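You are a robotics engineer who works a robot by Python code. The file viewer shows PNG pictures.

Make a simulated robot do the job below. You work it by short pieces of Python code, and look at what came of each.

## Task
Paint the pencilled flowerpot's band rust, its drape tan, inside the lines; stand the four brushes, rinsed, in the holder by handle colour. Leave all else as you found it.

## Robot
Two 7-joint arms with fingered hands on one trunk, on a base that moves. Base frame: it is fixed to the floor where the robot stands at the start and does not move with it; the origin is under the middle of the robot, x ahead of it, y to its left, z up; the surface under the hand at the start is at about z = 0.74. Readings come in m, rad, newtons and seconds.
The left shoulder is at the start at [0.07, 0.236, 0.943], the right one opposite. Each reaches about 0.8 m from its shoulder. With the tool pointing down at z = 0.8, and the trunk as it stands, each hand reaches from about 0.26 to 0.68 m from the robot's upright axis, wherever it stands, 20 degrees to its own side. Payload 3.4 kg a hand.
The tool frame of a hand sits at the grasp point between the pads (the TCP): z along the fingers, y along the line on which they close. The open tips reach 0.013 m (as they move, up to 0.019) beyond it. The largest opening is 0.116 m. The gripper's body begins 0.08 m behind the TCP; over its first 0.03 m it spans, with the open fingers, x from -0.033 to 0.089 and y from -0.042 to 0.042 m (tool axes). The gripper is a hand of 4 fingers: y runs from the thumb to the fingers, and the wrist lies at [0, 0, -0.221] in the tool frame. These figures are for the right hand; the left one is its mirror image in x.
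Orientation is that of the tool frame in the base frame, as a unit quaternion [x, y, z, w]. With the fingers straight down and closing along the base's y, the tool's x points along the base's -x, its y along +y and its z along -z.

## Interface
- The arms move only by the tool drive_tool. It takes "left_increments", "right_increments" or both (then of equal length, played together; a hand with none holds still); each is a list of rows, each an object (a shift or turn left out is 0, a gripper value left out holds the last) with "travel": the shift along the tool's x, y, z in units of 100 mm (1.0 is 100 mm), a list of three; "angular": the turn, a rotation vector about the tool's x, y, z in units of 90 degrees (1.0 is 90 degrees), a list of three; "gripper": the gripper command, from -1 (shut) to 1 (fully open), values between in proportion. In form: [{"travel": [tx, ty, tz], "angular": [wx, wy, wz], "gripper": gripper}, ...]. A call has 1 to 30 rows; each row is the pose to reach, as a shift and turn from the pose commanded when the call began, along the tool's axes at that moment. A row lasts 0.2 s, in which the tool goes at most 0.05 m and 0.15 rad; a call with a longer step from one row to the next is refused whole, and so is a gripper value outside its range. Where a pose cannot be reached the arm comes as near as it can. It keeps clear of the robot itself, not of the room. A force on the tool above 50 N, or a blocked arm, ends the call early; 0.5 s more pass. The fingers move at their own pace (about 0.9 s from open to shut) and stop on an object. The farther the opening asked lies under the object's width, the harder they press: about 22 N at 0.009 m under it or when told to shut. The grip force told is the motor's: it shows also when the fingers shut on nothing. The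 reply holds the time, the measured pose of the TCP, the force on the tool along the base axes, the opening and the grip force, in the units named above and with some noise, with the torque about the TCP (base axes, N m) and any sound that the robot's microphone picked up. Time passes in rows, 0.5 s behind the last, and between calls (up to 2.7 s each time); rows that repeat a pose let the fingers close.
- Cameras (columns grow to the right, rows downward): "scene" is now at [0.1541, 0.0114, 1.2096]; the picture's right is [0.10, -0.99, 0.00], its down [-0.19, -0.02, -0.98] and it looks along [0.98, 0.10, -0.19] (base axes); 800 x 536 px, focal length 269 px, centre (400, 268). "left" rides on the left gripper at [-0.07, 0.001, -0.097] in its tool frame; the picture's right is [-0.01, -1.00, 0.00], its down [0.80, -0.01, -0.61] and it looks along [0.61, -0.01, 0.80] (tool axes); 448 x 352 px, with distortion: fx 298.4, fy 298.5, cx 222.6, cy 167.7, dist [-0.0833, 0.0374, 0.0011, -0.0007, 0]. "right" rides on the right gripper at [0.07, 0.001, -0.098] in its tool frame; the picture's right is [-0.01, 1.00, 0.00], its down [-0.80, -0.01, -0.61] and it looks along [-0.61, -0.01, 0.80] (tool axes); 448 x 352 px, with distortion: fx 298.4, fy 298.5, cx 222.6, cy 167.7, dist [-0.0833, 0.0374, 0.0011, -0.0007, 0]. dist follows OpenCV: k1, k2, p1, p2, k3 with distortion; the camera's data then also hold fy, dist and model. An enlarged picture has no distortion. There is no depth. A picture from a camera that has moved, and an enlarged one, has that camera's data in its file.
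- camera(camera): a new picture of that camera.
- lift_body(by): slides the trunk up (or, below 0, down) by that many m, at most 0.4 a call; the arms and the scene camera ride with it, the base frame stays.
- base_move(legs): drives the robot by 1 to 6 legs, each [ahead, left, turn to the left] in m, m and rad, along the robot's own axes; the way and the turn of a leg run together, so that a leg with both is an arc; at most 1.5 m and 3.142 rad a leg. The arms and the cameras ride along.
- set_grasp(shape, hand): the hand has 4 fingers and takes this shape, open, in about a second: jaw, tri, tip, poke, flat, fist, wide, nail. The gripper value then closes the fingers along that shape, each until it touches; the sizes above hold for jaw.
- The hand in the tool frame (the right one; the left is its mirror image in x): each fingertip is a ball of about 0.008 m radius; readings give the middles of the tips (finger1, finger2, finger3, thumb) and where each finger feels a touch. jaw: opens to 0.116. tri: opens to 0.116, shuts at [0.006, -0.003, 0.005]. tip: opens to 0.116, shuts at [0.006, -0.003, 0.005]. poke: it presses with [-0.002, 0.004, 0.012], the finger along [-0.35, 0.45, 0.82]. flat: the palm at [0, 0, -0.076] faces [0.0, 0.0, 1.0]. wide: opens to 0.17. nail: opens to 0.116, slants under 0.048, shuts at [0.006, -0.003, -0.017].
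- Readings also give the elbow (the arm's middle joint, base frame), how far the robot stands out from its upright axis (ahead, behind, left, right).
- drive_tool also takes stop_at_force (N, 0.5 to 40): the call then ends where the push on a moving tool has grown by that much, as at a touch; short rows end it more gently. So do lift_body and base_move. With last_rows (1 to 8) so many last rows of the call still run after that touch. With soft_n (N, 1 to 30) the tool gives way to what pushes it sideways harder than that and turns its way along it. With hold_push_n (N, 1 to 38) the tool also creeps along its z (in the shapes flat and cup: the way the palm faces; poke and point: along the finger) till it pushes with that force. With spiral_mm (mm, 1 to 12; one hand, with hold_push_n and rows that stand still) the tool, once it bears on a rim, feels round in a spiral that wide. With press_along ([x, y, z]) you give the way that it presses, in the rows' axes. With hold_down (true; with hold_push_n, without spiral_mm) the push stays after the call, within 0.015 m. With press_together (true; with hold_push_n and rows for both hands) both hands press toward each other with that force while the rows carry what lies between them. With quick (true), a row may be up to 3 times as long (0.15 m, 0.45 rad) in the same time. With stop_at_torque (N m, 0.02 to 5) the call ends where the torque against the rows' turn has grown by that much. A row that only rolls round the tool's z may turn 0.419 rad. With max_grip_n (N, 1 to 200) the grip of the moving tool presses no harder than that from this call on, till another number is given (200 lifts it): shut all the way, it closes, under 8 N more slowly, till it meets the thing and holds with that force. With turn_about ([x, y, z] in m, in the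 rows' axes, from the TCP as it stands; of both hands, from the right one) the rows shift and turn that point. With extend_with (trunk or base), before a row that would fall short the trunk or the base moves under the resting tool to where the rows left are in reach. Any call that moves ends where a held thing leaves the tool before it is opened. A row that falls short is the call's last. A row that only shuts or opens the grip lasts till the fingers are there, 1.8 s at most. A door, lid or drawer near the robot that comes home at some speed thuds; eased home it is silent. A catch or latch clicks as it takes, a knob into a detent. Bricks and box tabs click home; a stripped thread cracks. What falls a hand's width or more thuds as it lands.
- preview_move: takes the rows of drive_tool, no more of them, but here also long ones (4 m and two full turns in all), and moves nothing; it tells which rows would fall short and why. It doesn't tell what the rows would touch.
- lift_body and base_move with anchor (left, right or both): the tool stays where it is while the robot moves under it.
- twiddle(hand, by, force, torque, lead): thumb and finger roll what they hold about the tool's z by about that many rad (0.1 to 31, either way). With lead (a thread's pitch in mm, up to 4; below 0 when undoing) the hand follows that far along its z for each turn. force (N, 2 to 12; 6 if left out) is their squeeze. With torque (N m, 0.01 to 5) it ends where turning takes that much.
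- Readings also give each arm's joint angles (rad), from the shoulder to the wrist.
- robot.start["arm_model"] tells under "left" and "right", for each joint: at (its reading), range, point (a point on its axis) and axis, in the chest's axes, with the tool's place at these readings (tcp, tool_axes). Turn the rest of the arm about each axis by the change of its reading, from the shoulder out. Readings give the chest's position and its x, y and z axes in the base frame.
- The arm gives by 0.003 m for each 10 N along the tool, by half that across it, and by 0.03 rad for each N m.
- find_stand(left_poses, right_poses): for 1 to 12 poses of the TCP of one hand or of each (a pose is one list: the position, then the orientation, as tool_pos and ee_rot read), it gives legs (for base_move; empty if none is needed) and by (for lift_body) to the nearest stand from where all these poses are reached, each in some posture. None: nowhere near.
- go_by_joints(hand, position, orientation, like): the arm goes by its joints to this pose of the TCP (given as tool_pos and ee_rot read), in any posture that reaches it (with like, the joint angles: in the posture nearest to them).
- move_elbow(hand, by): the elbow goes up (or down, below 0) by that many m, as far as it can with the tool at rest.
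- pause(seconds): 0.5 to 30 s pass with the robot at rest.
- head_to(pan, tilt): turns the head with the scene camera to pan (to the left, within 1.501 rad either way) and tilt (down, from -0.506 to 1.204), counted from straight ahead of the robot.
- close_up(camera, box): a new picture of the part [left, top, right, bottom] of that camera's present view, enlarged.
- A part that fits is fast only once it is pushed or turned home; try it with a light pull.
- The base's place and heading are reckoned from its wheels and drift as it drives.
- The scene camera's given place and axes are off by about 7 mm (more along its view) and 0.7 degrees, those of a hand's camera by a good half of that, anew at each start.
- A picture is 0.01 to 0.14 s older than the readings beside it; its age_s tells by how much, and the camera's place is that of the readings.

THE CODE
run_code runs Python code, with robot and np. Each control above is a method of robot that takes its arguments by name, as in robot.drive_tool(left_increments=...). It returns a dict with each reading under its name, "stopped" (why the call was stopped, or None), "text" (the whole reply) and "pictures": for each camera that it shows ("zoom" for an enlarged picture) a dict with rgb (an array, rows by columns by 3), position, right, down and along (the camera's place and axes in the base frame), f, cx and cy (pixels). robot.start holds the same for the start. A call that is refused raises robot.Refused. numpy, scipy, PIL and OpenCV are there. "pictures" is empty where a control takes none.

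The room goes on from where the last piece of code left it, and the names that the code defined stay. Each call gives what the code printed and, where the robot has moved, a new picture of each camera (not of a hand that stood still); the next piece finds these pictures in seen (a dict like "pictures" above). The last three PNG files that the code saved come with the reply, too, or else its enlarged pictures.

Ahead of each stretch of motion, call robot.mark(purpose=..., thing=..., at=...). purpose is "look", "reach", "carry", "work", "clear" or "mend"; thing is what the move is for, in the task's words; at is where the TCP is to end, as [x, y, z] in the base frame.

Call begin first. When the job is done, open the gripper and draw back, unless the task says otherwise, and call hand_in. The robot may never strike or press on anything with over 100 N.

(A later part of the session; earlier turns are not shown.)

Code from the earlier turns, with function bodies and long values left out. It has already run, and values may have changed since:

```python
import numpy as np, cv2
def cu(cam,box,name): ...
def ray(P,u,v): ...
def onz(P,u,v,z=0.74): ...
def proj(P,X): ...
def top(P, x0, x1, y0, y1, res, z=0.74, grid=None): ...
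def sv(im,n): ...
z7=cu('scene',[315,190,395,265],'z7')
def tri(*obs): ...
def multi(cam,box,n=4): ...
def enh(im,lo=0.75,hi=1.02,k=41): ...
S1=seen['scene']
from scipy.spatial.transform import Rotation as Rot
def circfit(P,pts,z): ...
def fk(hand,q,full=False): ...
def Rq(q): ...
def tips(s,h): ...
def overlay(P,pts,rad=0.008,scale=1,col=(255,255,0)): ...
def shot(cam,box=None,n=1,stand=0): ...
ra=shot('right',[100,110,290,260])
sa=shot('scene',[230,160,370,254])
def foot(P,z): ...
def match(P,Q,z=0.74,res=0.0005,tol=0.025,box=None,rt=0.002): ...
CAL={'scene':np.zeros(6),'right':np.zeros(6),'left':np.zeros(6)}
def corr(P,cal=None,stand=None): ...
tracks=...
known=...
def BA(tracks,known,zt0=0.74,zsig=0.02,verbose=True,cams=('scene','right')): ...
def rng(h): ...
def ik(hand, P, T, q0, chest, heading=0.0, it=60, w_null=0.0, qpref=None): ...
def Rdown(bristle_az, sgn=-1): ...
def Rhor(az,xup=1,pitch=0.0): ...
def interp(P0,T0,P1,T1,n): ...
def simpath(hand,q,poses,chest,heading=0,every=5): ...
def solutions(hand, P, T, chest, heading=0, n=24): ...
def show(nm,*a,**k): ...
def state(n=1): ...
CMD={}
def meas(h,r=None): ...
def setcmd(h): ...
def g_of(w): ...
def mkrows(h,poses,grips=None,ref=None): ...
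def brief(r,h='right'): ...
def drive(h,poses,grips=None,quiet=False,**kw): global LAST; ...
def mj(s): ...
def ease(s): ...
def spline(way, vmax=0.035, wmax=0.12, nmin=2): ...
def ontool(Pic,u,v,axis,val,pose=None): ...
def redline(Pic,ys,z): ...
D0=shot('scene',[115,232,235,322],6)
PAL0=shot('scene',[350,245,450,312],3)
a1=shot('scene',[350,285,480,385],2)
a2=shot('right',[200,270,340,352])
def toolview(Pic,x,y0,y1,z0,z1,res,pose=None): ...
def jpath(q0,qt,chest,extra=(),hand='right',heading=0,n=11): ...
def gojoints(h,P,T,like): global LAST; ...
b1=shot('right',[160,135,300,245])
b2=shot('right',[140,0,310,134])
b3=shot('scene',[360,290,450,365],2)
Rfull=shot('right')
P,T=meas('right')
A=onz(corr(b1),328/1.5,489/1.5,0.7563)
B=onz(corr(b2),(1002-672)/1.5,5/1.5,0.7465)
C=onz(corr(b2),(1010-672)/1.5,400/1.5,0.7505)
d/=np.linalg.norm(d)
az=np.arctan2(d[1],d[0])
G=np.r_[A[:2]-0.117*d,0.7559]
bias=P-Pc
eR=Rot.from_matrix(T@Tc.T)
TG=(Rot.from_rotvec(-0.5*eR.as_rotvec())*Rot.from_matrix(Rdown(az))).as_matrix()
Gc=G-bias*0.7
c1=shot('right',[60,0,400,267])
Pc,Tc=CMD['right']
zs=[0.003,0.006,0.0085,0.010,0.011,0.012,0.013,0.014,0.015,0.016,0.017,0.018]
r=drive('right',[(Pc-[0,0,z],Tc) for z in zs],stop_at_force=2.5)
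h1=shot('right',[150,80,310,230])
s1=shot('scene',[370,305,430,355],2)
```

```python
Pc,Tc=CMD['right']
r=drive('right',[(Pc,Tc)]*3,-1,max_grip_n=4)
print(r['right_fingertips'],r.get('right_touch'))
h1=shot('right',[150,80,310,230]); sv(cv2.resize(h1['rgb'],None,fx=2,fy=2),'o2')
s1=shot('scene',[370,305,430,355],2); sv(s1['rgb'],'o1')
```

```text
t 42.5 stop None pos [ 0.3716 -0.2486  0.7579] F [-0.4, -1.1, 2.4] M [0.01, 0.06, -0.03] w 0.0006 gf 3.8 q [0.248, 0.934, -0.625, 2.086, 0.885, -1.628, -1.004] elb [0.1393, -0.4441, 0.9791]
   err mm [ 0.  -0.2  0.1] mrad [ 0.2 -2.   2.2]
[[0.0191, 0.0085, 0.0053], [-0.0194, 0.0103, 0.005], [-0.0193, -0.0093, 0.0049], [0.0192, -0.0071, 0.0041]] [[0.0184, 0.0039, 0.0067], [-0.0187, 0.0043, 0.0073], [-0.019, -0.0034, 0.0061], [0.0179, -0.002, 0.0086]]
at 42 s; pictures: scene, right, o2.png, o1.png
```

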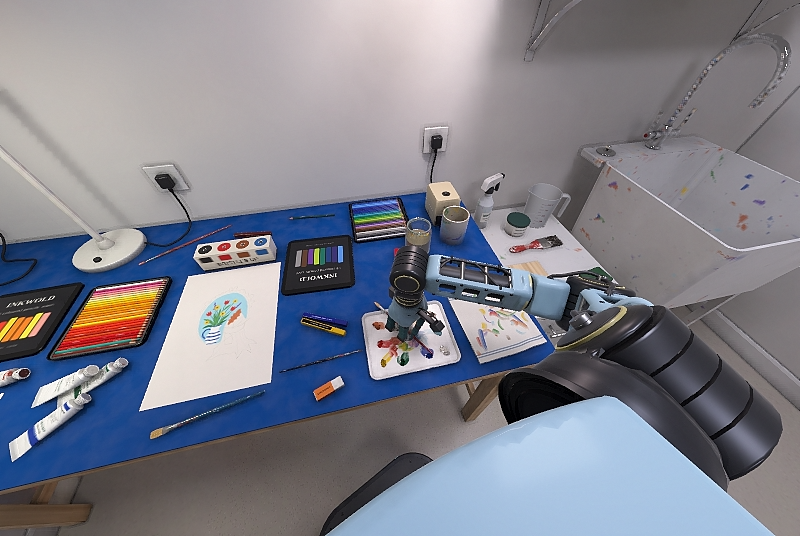

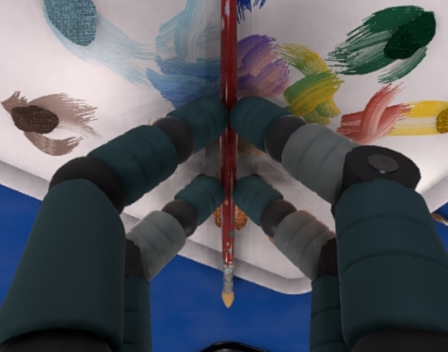

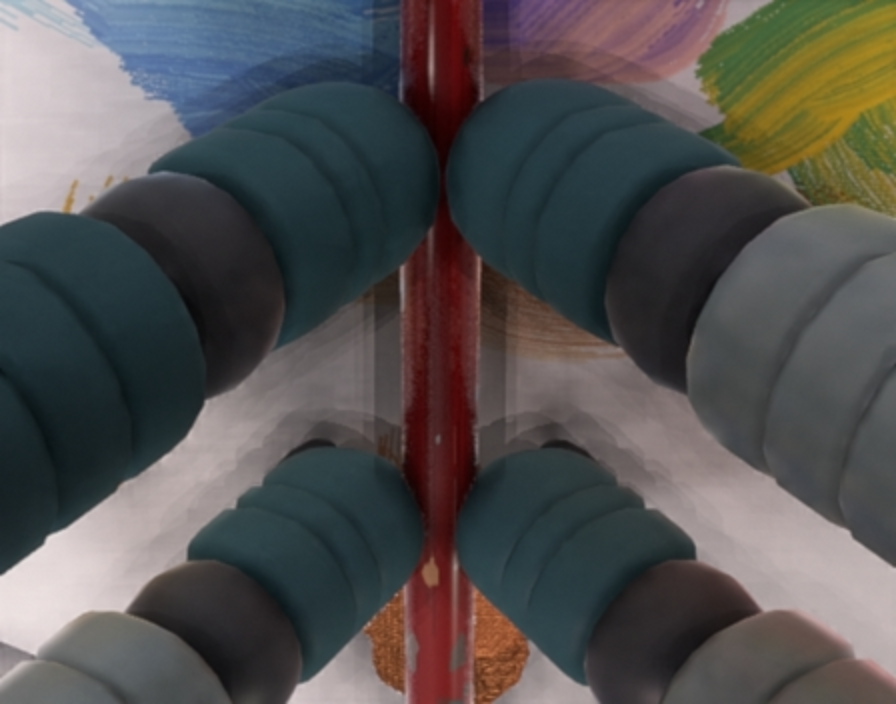

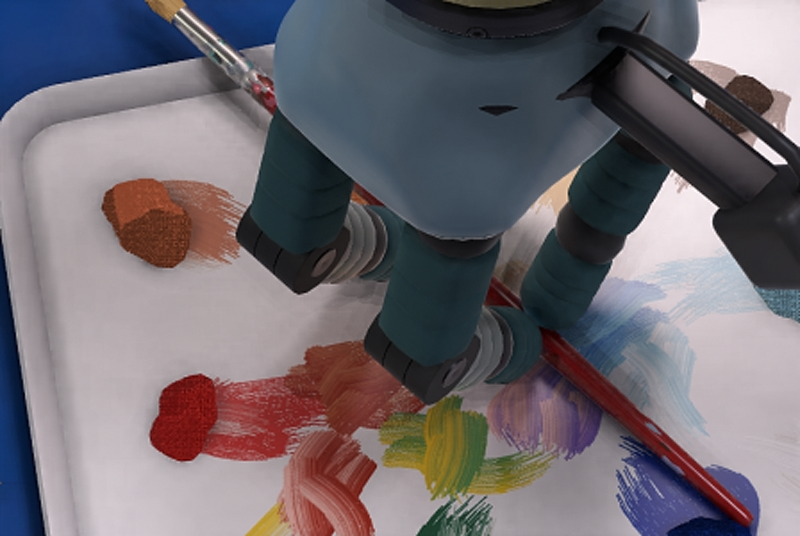

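```python
def tipshot(n=1): return shot('right',[187,255,267,335],n)
def gripshot(): return shot('right',[190,85,270,235])
def findtip(Pic):
    im=Pic['rgb'].astype(int); m=((im[...,0]-im[...,2])>35)&((im[...,1]-im[...,2])>15)
    n,lab,stt,_=cv2.connectedComponentsWithStats(m.astype(np.uint8))
    k=1+np.argmax(stt[1:,4]); ys,xs=np.where(lab==k); y=ys.max(); return xs[ys>=y-1].mean(),y+0.5
t0_=tipshot();g0_=shot('right',[185,85,275,155])
Pc,Tc=CMD['right']
r=drive('right',[(Pc+[0,0,z],Tc) for z in (0.003,0.009,0.015)])
print(r['right_fingertips'],r.get('right_touch'))
t1_=tipshot();g1_=shot('right',[185,85,275,155])
sv(np.vstack([np.hstack([t0_['rgb'],t1_['rgb']]),np.hstack([g0_['rgb'],g1_['rgb']])]),'o1')
print(findtip(t0_),findtip(t1_))
```

```text
t 43.7 stop None pos [ 0.3715 -0.249   0.7741] F [-0.1, 0.1, 0.3] M [0.02, 0.06, -0.01] w 0.0 gf 4.4 q [0.265, 0.944, -0.607, 2.121, 0.915, -1.667, -0.99] elb [0.1376, -0.4491, 0.9839]
   err mm [-0.1 -0.6  1.3] mrad [-1.8 -2.2  2.2]
[[0.0186, 0.0044, 0.003], [-0.0191, 0.006, 0.0028], [-0.0196, -0.0037, 0.0025], [0.0185, -0.0045, 0.005]] None
(np.float64(227.0), np.float64(227.5)) (np.float64(226.85714285714286), np.float64(125.5))
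at 44 s; pictures: scene, right, o1.png
```

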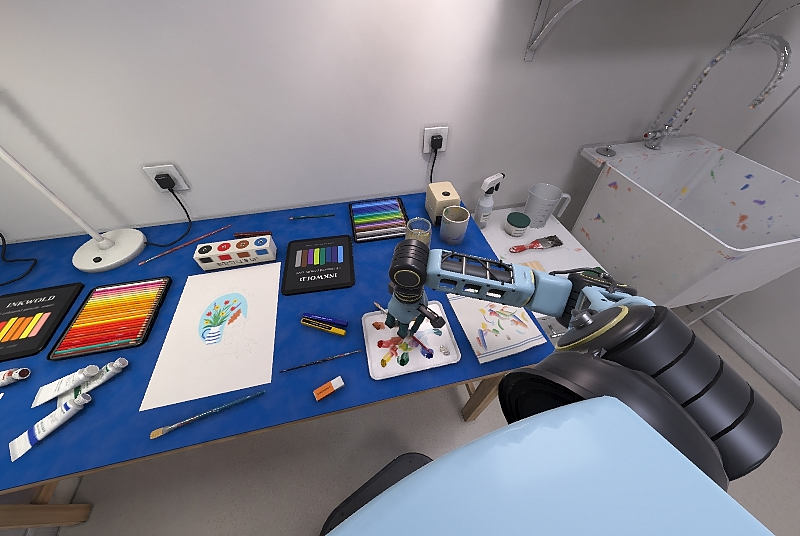

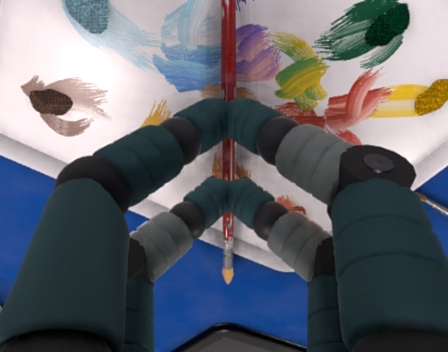

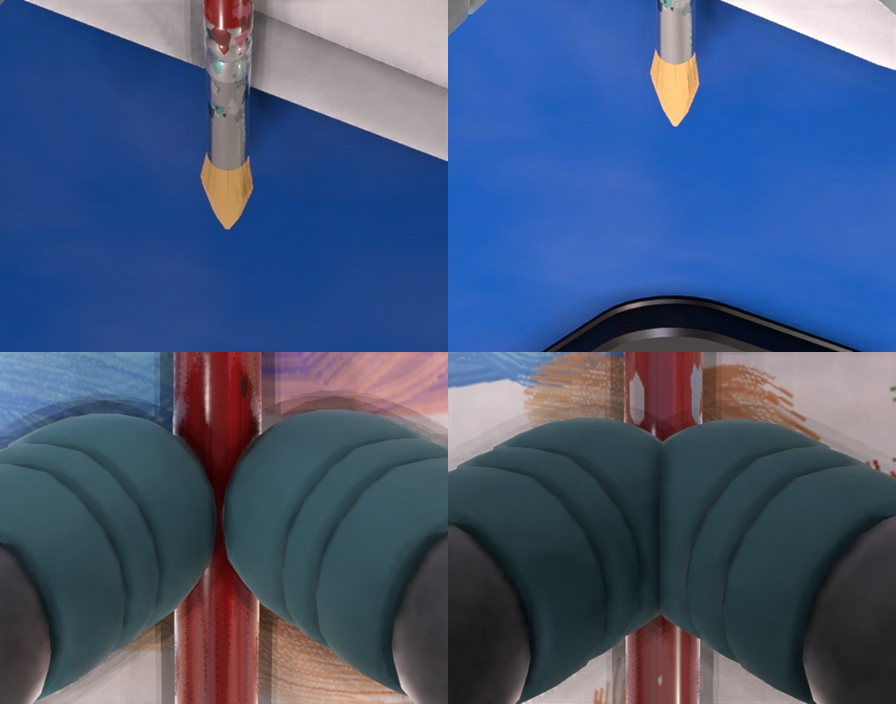

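```python
Pc,Tc=CMD['right']
robot.mark(purpose="mend", thing="the red brush", at=[0.368,-0.249,0.737])
r=robot.set_grasp(shape='nail',hand='right'); LAST=r
tgt=Pc+Tc[:,0]*0.003; tgt[2]=0.7405
r=drive('right',[(Pc+(tgt-Pc)*s,Tc) for s in (0,0,0.02,0.1,0.35,0.65,0.9,1)],g_of(0.017))
print(r['right_fingertips'],r.get('right_touch'))
h1=shot('right',[150,100,310,250]); sv(cv2.resize(h1['rgb'],None,fx=2,fy=2),'o2')
```

```text
t 48.5 stop None pos [ 0.3687 -0.2494  0.7407] F [-0.2, -0.5, -0.2] M [0.02, -0.01, -0.02] w 0.0173 gf 0.0 q [0.225, 0.932, -0.646, 2.066, 0.857, -1.585, -1.009] elb [0.1325, -0.4409, 0.9789]
   err mm [ 0.  -0.4  0.2] mrad [ 0.2 -2.   2.2]
[[0.0187, 0.0166, -0.0173], [-0.0189, 0.017, -0.0176], [-0.0187, -0.0172, -0.0186], [0.0188, -0.0161, -0.0171]] None
at 48 s; pictures: scene, right, o2.png
```

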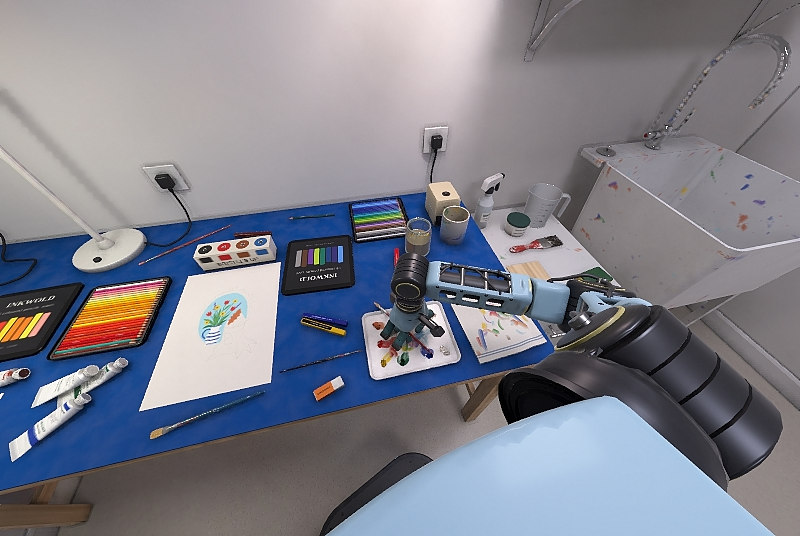

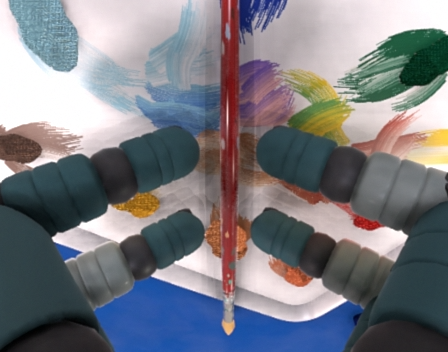

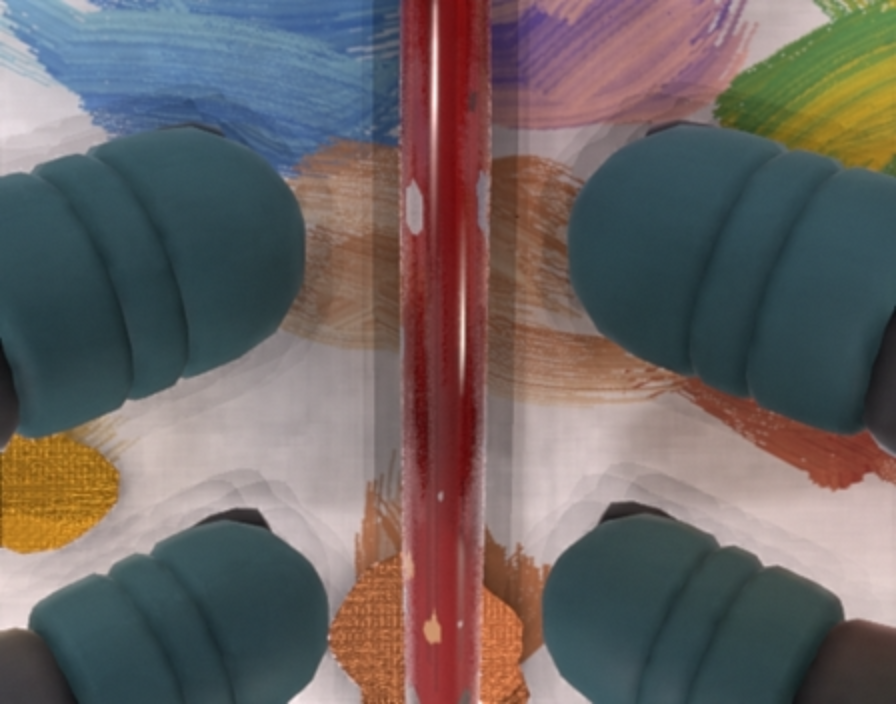

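```python
Pc,Tc=CMD['right']
r=drive('right',[(Pc,Tc)]*5,None,hold_push_n=4)
print(r['right_fingertips'],r.get('right_touch'))
ga=shot('right',[185,115,275,185]); 
Pc,Tc=CMD['right']
r=drive('right',[(Pc,Tc)]*3,-1,hold_push_n=4,max_grip_n=5)
print(r['right_fingertips'],r.get('right_touch'))
gb=shot('right',[185,115,275,185]); gc=shot('right',[185,190,275,260])
sv(np.hstack([ga['rgb'],gb['rgb'],gc['rgb']]),'o2')
```

```text
t 49.9 stop None pos [ 0.3682 -0.2501  0.7349] F [-0.9, -1.0, -0.1] M [0.01, -0.02, -0.01] w 0.0173 gf 0.0 q [0.22, 0.927, -0.654, 2.051, 0.846, -1.571, -1.014] elb [0.1313, -0.4433, 0.9774]
   err mm [-0.5 -1.1 -5.6] mrad [ 0.2 -2.   2.2]
[[0.0187, 0.0166, -0.0173], [-0.0189, 0.017, -0.0176], [-0.0187, -0.0172, -0.0186], [0.0188, -0.0161, -0.0171]] None
t 52.1 stop None pos [ 0.3684 -0.2498  0.7345] F [0.2, -0.5, 3.7] M [0.0, 0.01, 0.04] w 0.0018 gf 5.1 q [0.22, 0.925, -0.656, 2.049, 0.845, -1.569, -1.016] elb [0.1264, -0.4462, 0.9754]
   err mm [ 0.2  0.3 -0.4] mrad [-2.  -0.2 -0. ]
[[0.0193, 0.0075, -0.019], [-0.0196, 0.0092, -0.018], [-0.019, -0.0092, -0.0179], [0.0194, -0.0081, -0.018]] [[0.0177, 0.003, -0.0154], [-0.019, 0.0038, -0.0163], [-0.0187, -0.0037, -0.0165], [0.0177, -0.0025, -0.0148]]
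at 52 s; pictures: scene, right, o2.png
```

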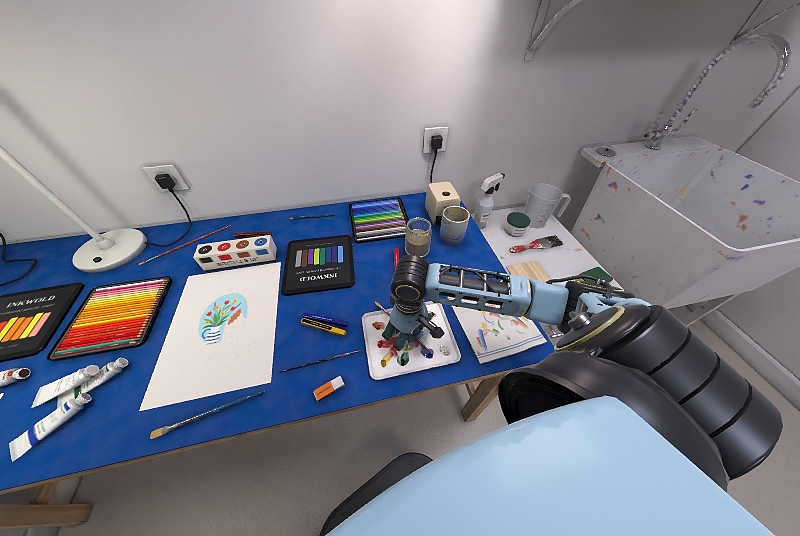

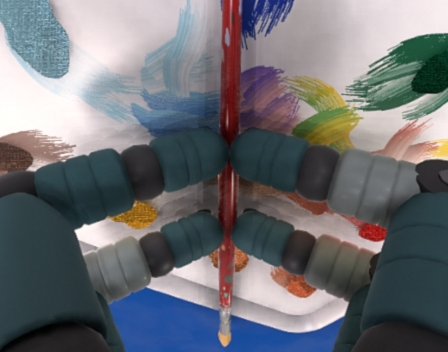

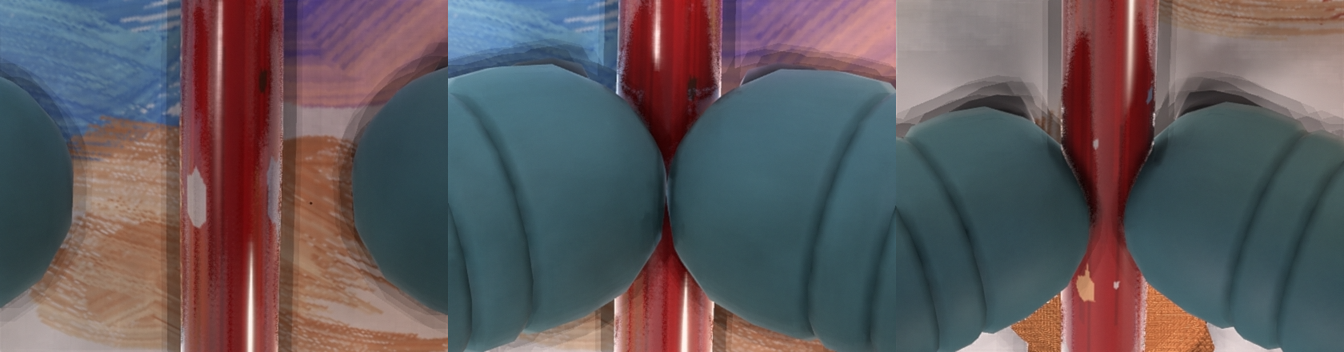

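```python
def tipshot(n=1): return shot('right',[187,289,267,352],n)
def gshots(): return [shot('right',[185,115,275,185]),shot('right',[185,190,275,260]),tipshot()]
G0=gshots()
Pc,Tc=CMD['right']
r=drive('right',[(Pc+[0,0,z],Tc) for z in (0.003,0.008,0.012)])
print(r['right_fingertips'],r.get('right_touch'))
G1=gshots()
r=robot.pause(seconds=5); LAST=r; brief(r)
print(r['right_fingertips'],r.get('right_touch'))
G2=gshots()
sv(np.vstack([np.hstack([g['rgb'] for g in G]) for G in (G0,G1,G2)]),'o1')
print([findtip(G[2]) for G in (G0,G1,G2)])
```

```text
t 53.6 stop stopped in row 3 (right hand): the held thing left the tool; the commanded pose is now the measured one pos [ 0.3671 -0.2489  0.7462] F [0.1, -0.7, -0.5] M [-0.02, 0.01, 0.04] w 0.0 gf 5.6 q [0.227, 0.937, -0.642, 2.079, 0.864, -1.595, -1.002] elb [0.1332, -0.4443, 0.9782]
   err mm [-1.3  0.9 -0.3] mrad [2.  0.2 0. ]
[[0.0194, 0.0065, -0.019], [-0.019, 0.0074, -0.0187], [-0.0184, -0.0071, -0.0192], [0.0191, -0.006, -0.0187]] [None, [-0.0208, 0.003, -0.0118], [-0.0209, -0.0032, -0.0123], None]
t 58.7 stop None pos [ 0.3671 -0.2489  0.7461] F [1.3, -0.3, 0.0] M [0.01, -0.01, 0.03] w 0.0 gf 5.0 q [0.227, 0.937, -0.642, 2.077, 0.864, -1.595, -1.002] elb [0.1332, -0.4443, 0.9782]
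[[0.0194, 0.0065, -0.019], [-0.019, 0.0074, -0.0187], [-0.0184, -0.0071, -0.0192], [0.0191, -0.006, -0.0187]] [None, [-0.0214, 0.0029, -0.0118], [-0.0214, -0.0028, -0.012], None]
[(np.float64(210.8), np.float64(318.5)), (np.float64(228.5), np.float64(312.5)), (np.float64(229.0), np.float64(311.5))]
at 59 s; pictures: scene, right, o1.png
```

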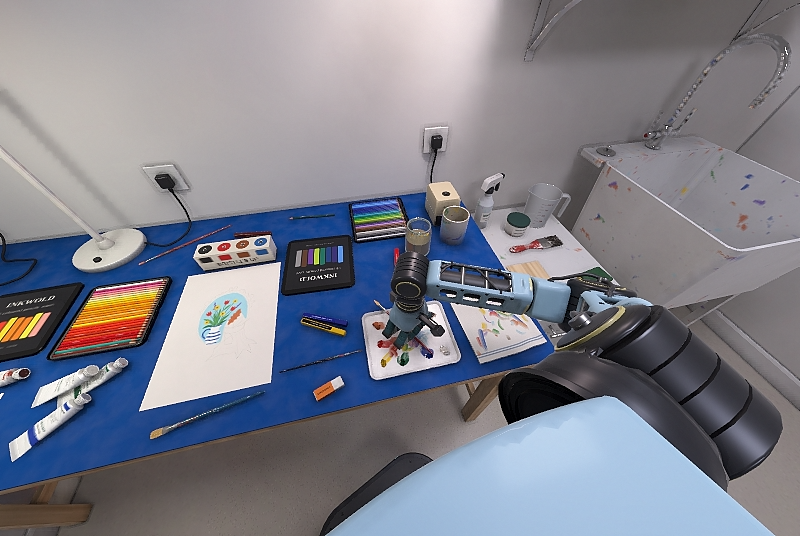

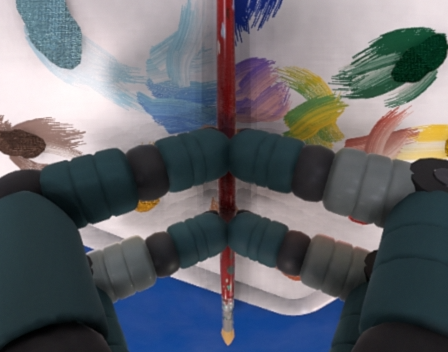

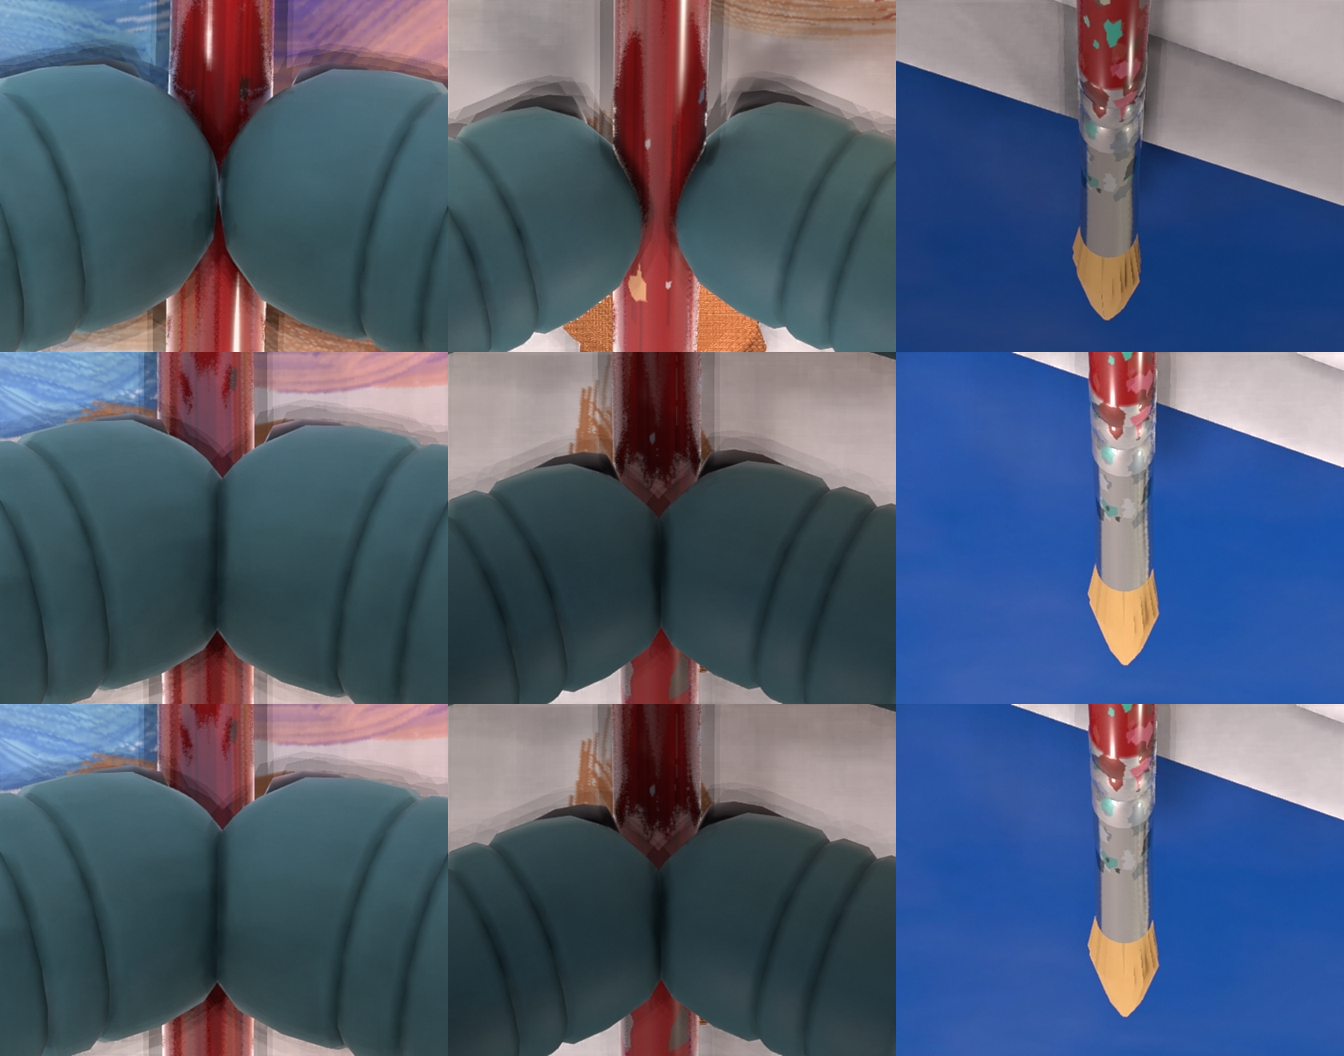

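```python
Zt=np.array([tri(*[(corr(P_),u,v) for P_,u,v in t['obs']])[0] for t in tracks[:25]]); print('tin lid z',np.median(Zt[:,2]))
sA=shot('scene',[270,220,440,380],2)
sv(top(corr(sA),0.38,0.68,-0.36,-0.02,0.0004,0.751,grid=0.02),'o1')
sv(top(corr(S1),0.38,0.68,-0.36,-0.02,0.0004,0.751,grid=0.02),'o2')
sB=shot('scene',[355,285,455,375],2); sv(sB['rgb'],'o3'); HT=tipshot()
```

```text
tin lid z 0.7495
at 59 s; pictures: o1.png, o2.png, o3.png
```

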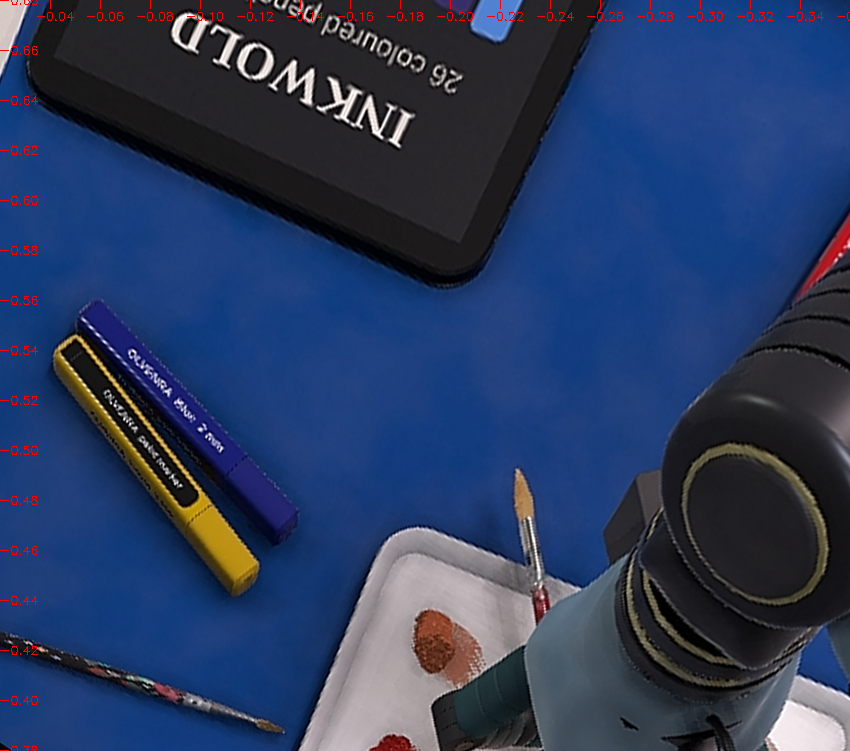

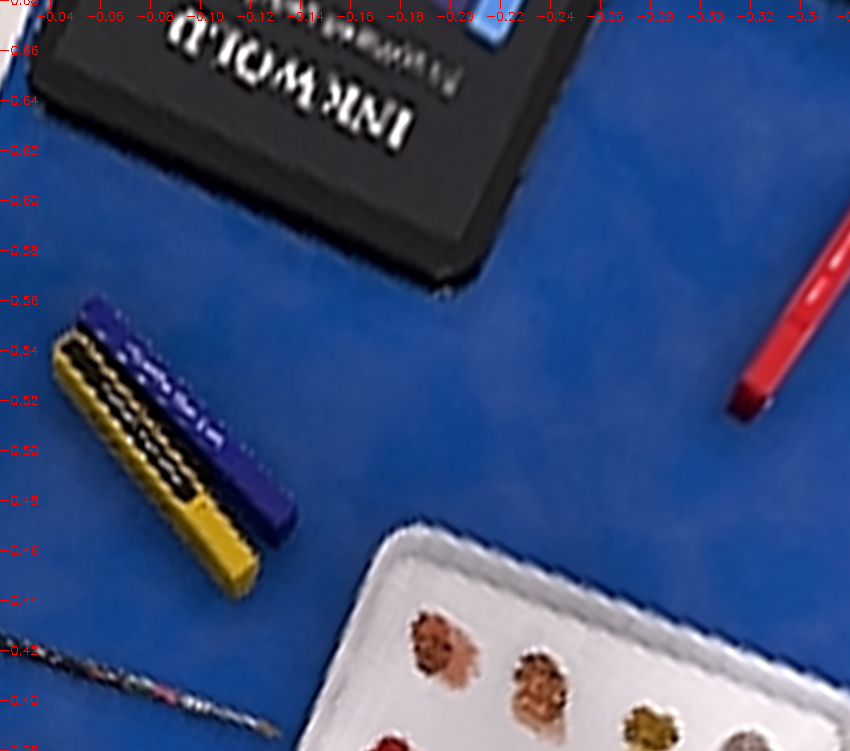

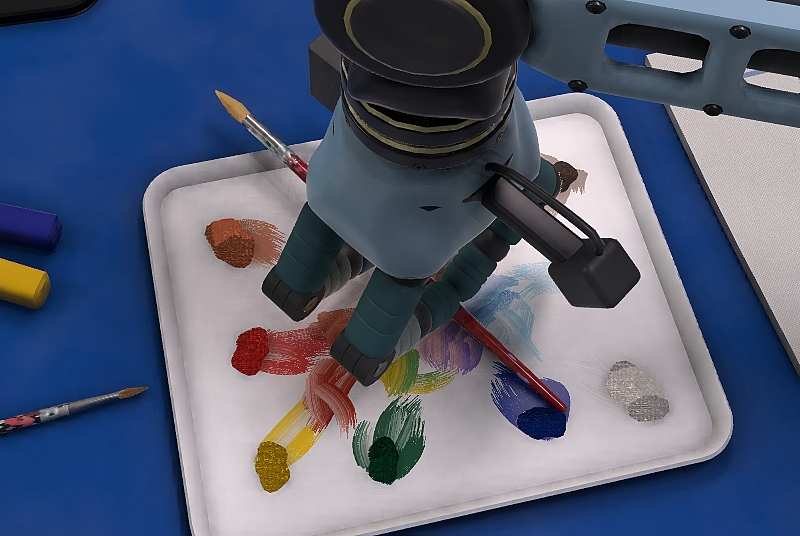

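```python
Pc,Tc=CMD['right']
piv=np.array([-0.019,0,-0.0095]); W0=Pc+Tc@piv; print(W0)
Tl=Tc@Rot.from_rotvec([0,np.radians(6.3),0]).as_matrix()
print('tip after pitch',(Tl@(np.array([-0.119,0,-0.021])-piv)))
W1=W0+[0.004,0.001,0.008]; W2=W0+[0.135,0.052,0.008]; W3=np.r_[W0[:2]+[0.138,0.053],0.7548]
way=[(Pc,Tc),(W1-Tl@piv,Tl),(W2-Tl@piv,Tl),(W3-Tl@piv,Tl)]
path=interp(*way[0],*way[1],3)+[(way[1][0]+(way[2][0]-way[1][0])*ease(s),Tl) for s in np.arange(1,11)/10]+interp(*way[2],*way[3],3)
print(robot.preview_move(right_increments=mkrows('right',path))['text'])
```

```text
[ 0.38562161 -0.24491723  0.75580924]
tip after pitch [0.09843183 0.02103212 0.00103684]
every row is in reach
right fingertips at the last pose, as now bent (base frame): [[0.486, -0.193, 0.768], [0.523, -0.185, 0.763], [0.526, -0.199, 0.764], [0.489, -0.206, 0.768]]
at 59 s; pictures: scene
```

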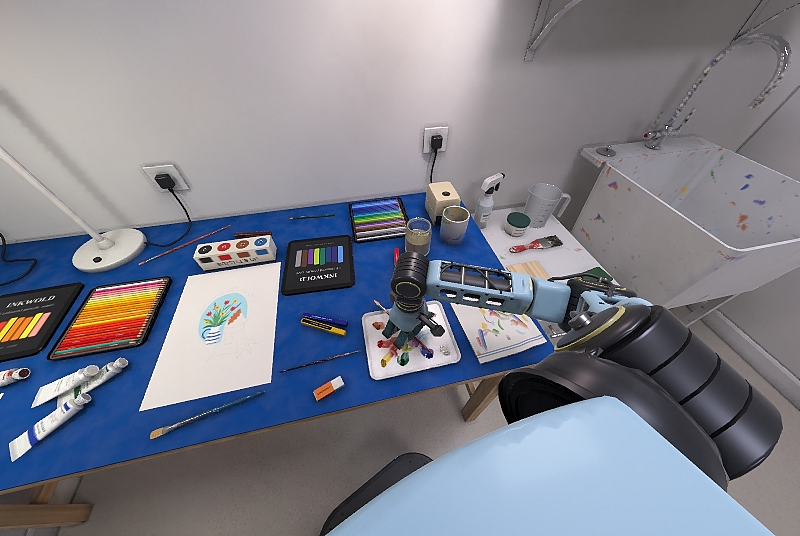

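```python
robot.mark(purpose="mend", thing="the red brush", at=path[-1][0].round(4).tolist())
r=drive('right',path)
print(r['right_fingertips'],r.get('right_touch'))
sB=shot('scene',[320,255,440,355],2); sv(sB['rgb'],'o3')
```

```text
t 62.5 stop None pos [ 0.5038 -0.196   0.7482] F [-0.4, -1.8, 1.2] M [-0.01, -0.04, 0.0] w 0.0 gf 4.7 q [0.735, 0.45, -0.81, 1.335, 0.822, -1.733, -1.213] elb [0.2554, -0.334, 0.9685]
   err mm [-0.4  0.1  0.9] mrad [-0.6  0.7 -1.6]
[[0.0194, 0.0065, -0.019], [-0.0181, 0.0062, -0.0192], [-0.019, -0.0056, -0.0186], [0.0191, -0.0051, -0.0192]] None
at 63 s; pictures: scene, right, o3.png
```

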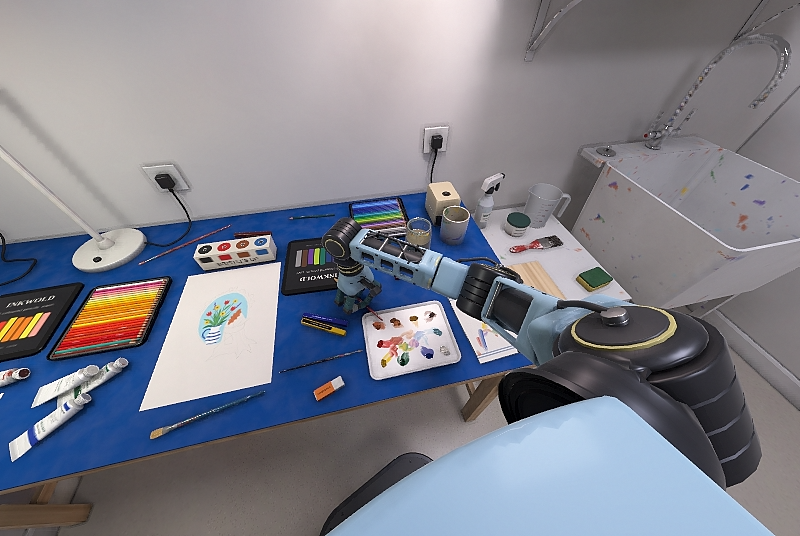

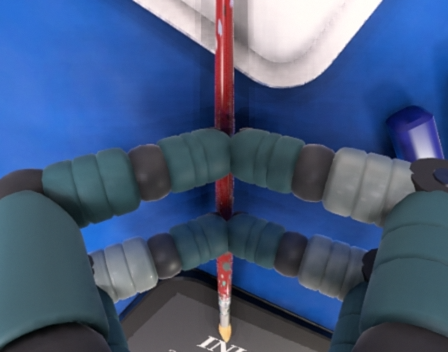

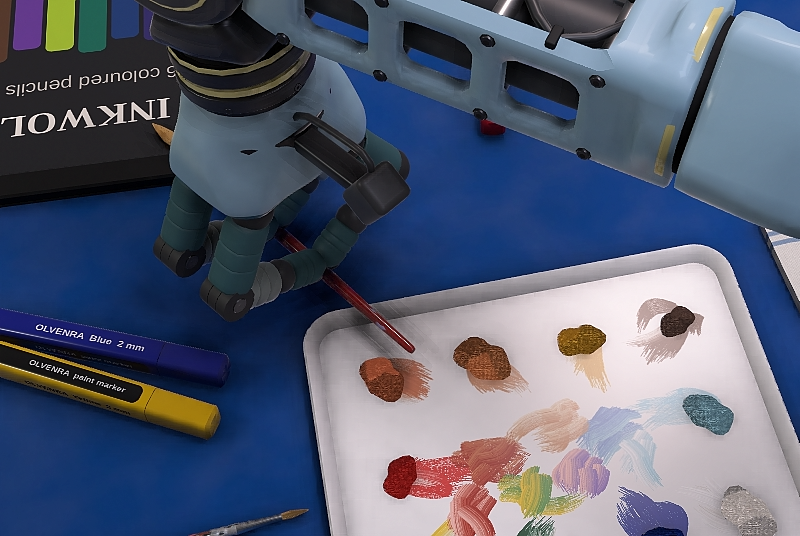

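```python
Pc,Tc=CMD['right']
TH=Rdown(np.radians(12.0)); H=np.r_[Pc[:2]+[0.006,0.001],0.785]
r=drive('right',[(Pc+(H-Pc)*s,Tc@Rot.from_rotvec(Rot.from_matrix(Tc.T@TH).as_rotvec()*s).as_matrix()) for s in (0.1,0.4,0.8,1)],g_of(0.03))
r=robot.set_grasp(shape='jaw',hand='right'); LAST=r
b1=shot('right',[175,215,275,294]); b2=shot('right',[160,0,290,102]); b3=shot('scene',[320,255,400,335],2); b4=shot('right',[60,0,400,330])
sv(cv2.resize(np.hstack([b1['rgb'],b2['rgb']]),None,fx=1.5,fy=1.5,interpolation=cv2.INTER_CUBIC),'o1'); sv(b3['rgb'],'o2')
```

```text
t 64.1 stop None pos [ 0.5095 -0.1941  0.7836] F [0.6, -0.1, 0.3] M [0.0, 0.0, 0.01] w 0.0302 gf 0.1 q [0.719, 0.517, -0.766, 1.511, 0.826, -1.745, -1.161] elb [0.2499, -0.3553, 0.9703]
   err mm [-0.7  1.  -1.4] mrad [ 0.2 -2.  -1.2]
at 65 s; pictures: scene, right, o1.png, o2.png
```

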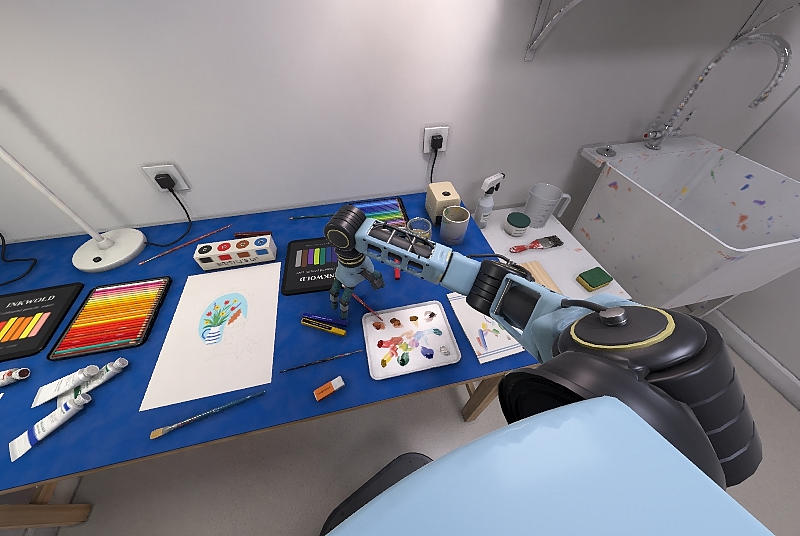

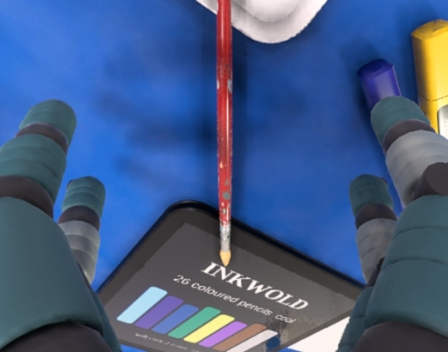

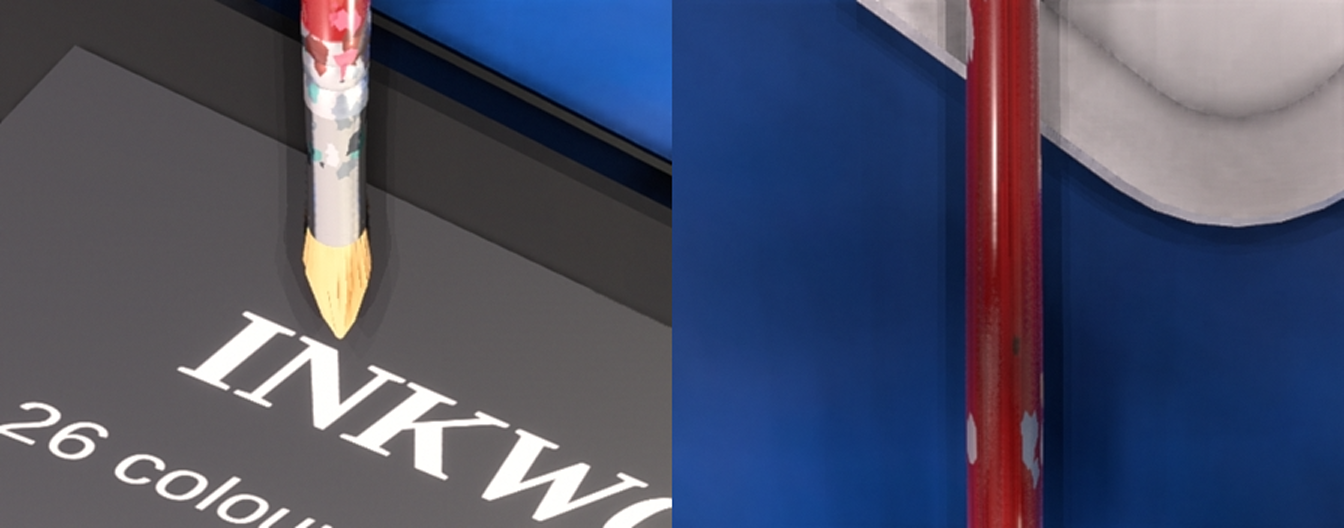

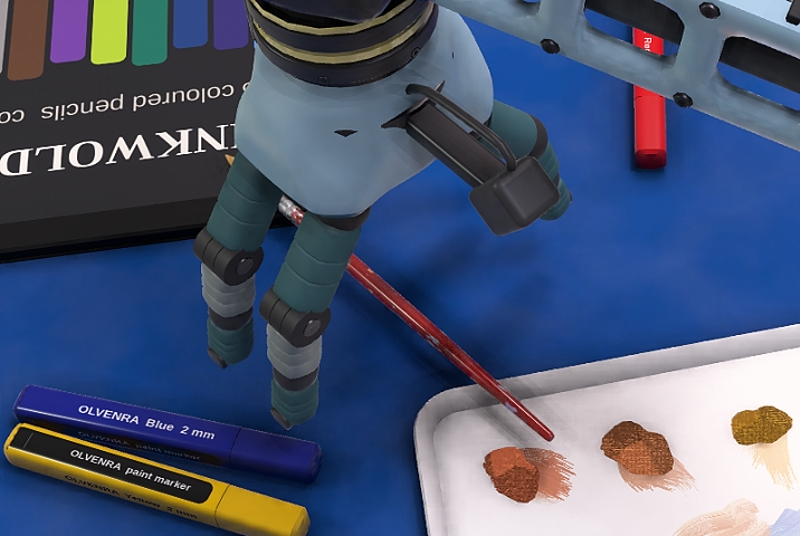

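```python
b5=shot('right',[100,230,330,352])
def addm(P_,Q_,z,res=0.0004,n=20,plane=False,rt=0.001,box=None):
    global tracks
    m=match(corr(P_),corr(Q_),z,res=res,rt=rt,box=box,tol=0.012)
    idx=np.random.RandomState(0).permutation(len(m))[:n]
    out=[dict(obs=[(P_,*m[i][0][1:]),(Q_,*m[i][1][1:])],plane=plane) for i in idx]
    if m:
        Z=np.array([tri(*t)[0] for t in m]); E=np.array([tri(*t)[1][0] for t in m]); print(len(m),np.median(Z,0).round(4),Z[:,2].std().round(4),E.mean().round(4))
    else: print('none')
    return out
new=[]
new+=addm(b5,sa,0.75); new+=addm(b5,b3,0.75); new+=addm(b5,ra,0.75); new+=addm(c1,PAL0,0.743); new+=addm(c1,a1,0.743); new+=addm(a1,PAL0,0.743); new+=addm(sA,sa,0.75)
D1=shot('scene',[170,280,280,390],3)
new+=addm(D1,D0,0.741,plane=True); new+=addm(D1,z7,0.741,plane=True)
tracks+=new
tracks.append(dict(obs=[(a2,741/2,455/2),(Rfull,229,237.5),(a1,None,None)][:2],plane=False))
cal,zt=BA(tracks,known,zt0=0.7405,zsig=0.001); CAL.update(cal)
print('tip',tri((corr(b1),340/1.5,339/1.5),(corr(b3),225,154)),tri((corr(b1),340/1.5,339/1.5),(corr(sB),152,125)))
print('blue spot',tri((corr(b2),(1030-672)/1.5,438/1.5),(corr(b3),435,342)))
for z in (0.752,0.754):print('end',onz(corr(b3),551,438,z))
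Zt=np.array([tri(*[(corr(P_),u,v) for P_,u,v in t['obs']])[0] for t in new]); print([np.median(Zt[i:i+20,2]).round(4) for i in range(0,len(Zt),20)])
```

```text
53 [ 0.6692 -0.1596  0.7484] 0.0003 0.0002
59 [ 0.6566 -0.1434  0.7483] 0.0002 0.0003
187 [ 0.6686 -0.1588  0.7484] 0.0003 0.0001
36 [ 0.3399 -0.2138  0.7452] 0.0012 0.0005
30 [ 0.3383 -0.2163  0.746 ] 0.002 0.0003
53 [ 0.3486 -0.2191  0.7422] 0.0007 0.0001
25 [ 0.7144 -0.1575  0.7468] 0.0005 0.0001
365 [0.6804 0.1234 0.7398] 0.0003 0.0001
340 [0.6749 0.1241 0.7391] 0.0004 0.0001
rms 0.292 zt 0.7397 +- 0.0006
scene [-0.0011  0.0046 -0.0024  0.0052 -0.002  -0.0004] [0.0005 0.0008 0.0007 0.0003 0.0004 0.0005]
right [-0.0008  0.0044  0.0018 -0.0028 -0.0015  0.002 ] [0.0013 0.0015 0.0012 0.0004 0.0004 0.0006]
tip (array([ 0.6215, -0.1711,  0.7516]), [0.0001, 0.0001]) (array([ 0.6215, -0.1707,  0.7511]), [0.0005, 0.0005])
blue spot (array([ 0.4881, -0.1977,  0.7541]), [0.0002, 0.0002])
end [ 0.42781538 -0.21322227  0.752     ]
end [ 0.42678692 -0.21267999  0.754     ]
[np.float64(0.7478), np.float64(0.7481), np.float64(0.7484), np.float64(0.7447), np.float64(0.7452), np.float64(0.7428), np.float64(0.7467), np.float64(0.7399), np.float64(0.7393)]
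at 65 s; pictures: 202_zoom.png, 203_zoom.png, 204_zoom.png
```

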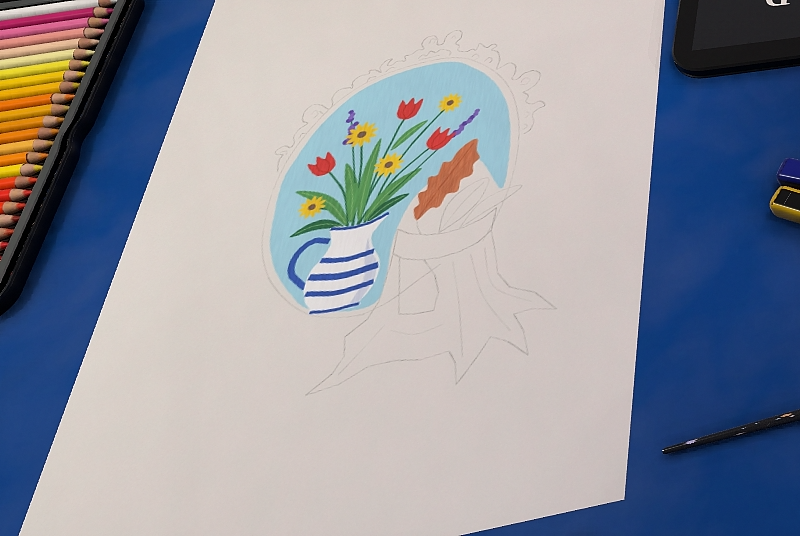

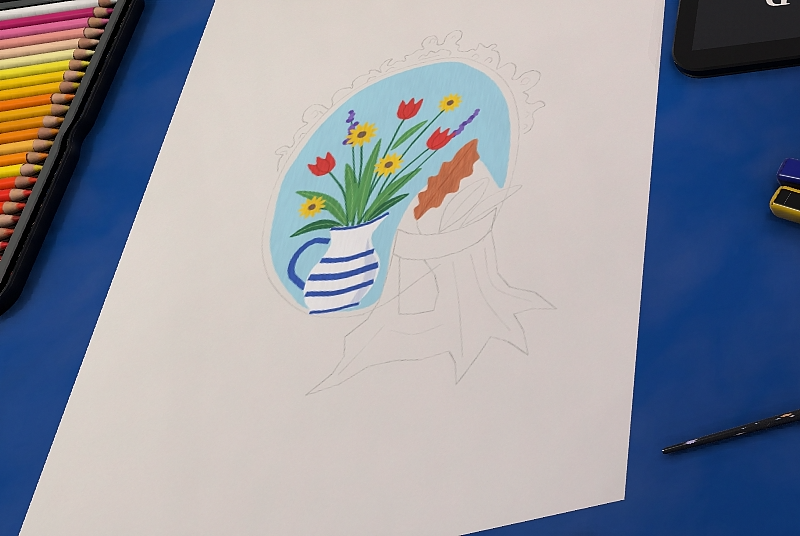

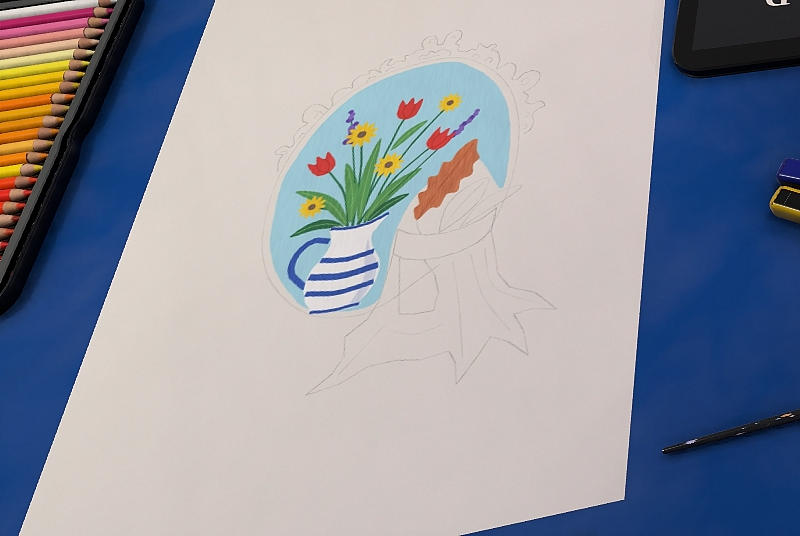

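```python
ZT=0.7396
P,T=meas('right')
A=onz(corr(b1),340/1.5,339/1.5,0.7513); B=onz(corr(b2),(1005-672)/1.5,300/1.5,0.7526)
for X in (A,B): print(X.round(4),(T.T@(X-P)).round(4))
d=(A-B)[:2]; d/=np.linalg.norm(d); az=np.arctan2(d[1],d[0]); print(np.degrees(az))
G=np.r_[A[:2]-0.113*d,0.7574]
Pc,Tc=CMD['right']; bias=P-Pc
TG=Rdown(az); Gc=G-bias*0.5
robot.mark(purpose="reach", thing="the red brush", at=G.round(4).tolist())
r=drive('right',[(Pc+(Gc-Pc)*s,TG) for s in (0,0.03,0.15,0.4,0.7,0.92,1)],g_of(0.016))
print(r['right_fingertips'],r.get('right_touch'))
e1=shot('right',[175,250,275,329]); e2=shot('right',[165,70,285,164]); e3=shot('scene',[320,265,400,335],2)
sv(cv2.resize(np.hstack([e1['rgb'],e2['rgb']]),None,fx=1.5,fy=1.5,interpolation=cv2.INTER_CUBIC),'o1'); sv(e3['rgb'],'o2')
```

```text
[ 0.6218 -0.171   0.7513] [-0.1146 -0.0005  0.0322]
[ 0.4778 -0.202   0.7526] [ 0.0328 -0.001   0.0309]
12.126283291057918
t 67.1 stop None pos [ 0.5116 -0.196   0.7563] F [-0.4, 0.3, -0.1] M [-0.01, 0.03, -0.03] w 0.0175 gf 0.1 q [0.696, 0.503, -0.785, 1.452, 0.801, -1.679, -1.183] elb [0.2474, -0.351, 0.9664]
   err mm [-0.  -0.8 -1.9] mrad [ 0.   0.  -3.4]
[[0.0189, 0.0153, 0.0036], [-0.0193, 0.0136, 0.0028], [-0.0187, -0.0137, 0.0034], [0.0186, -0.0143, 0.0041]] None
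at 67 s; pictures: scene, right, o1.png, o2.png
```

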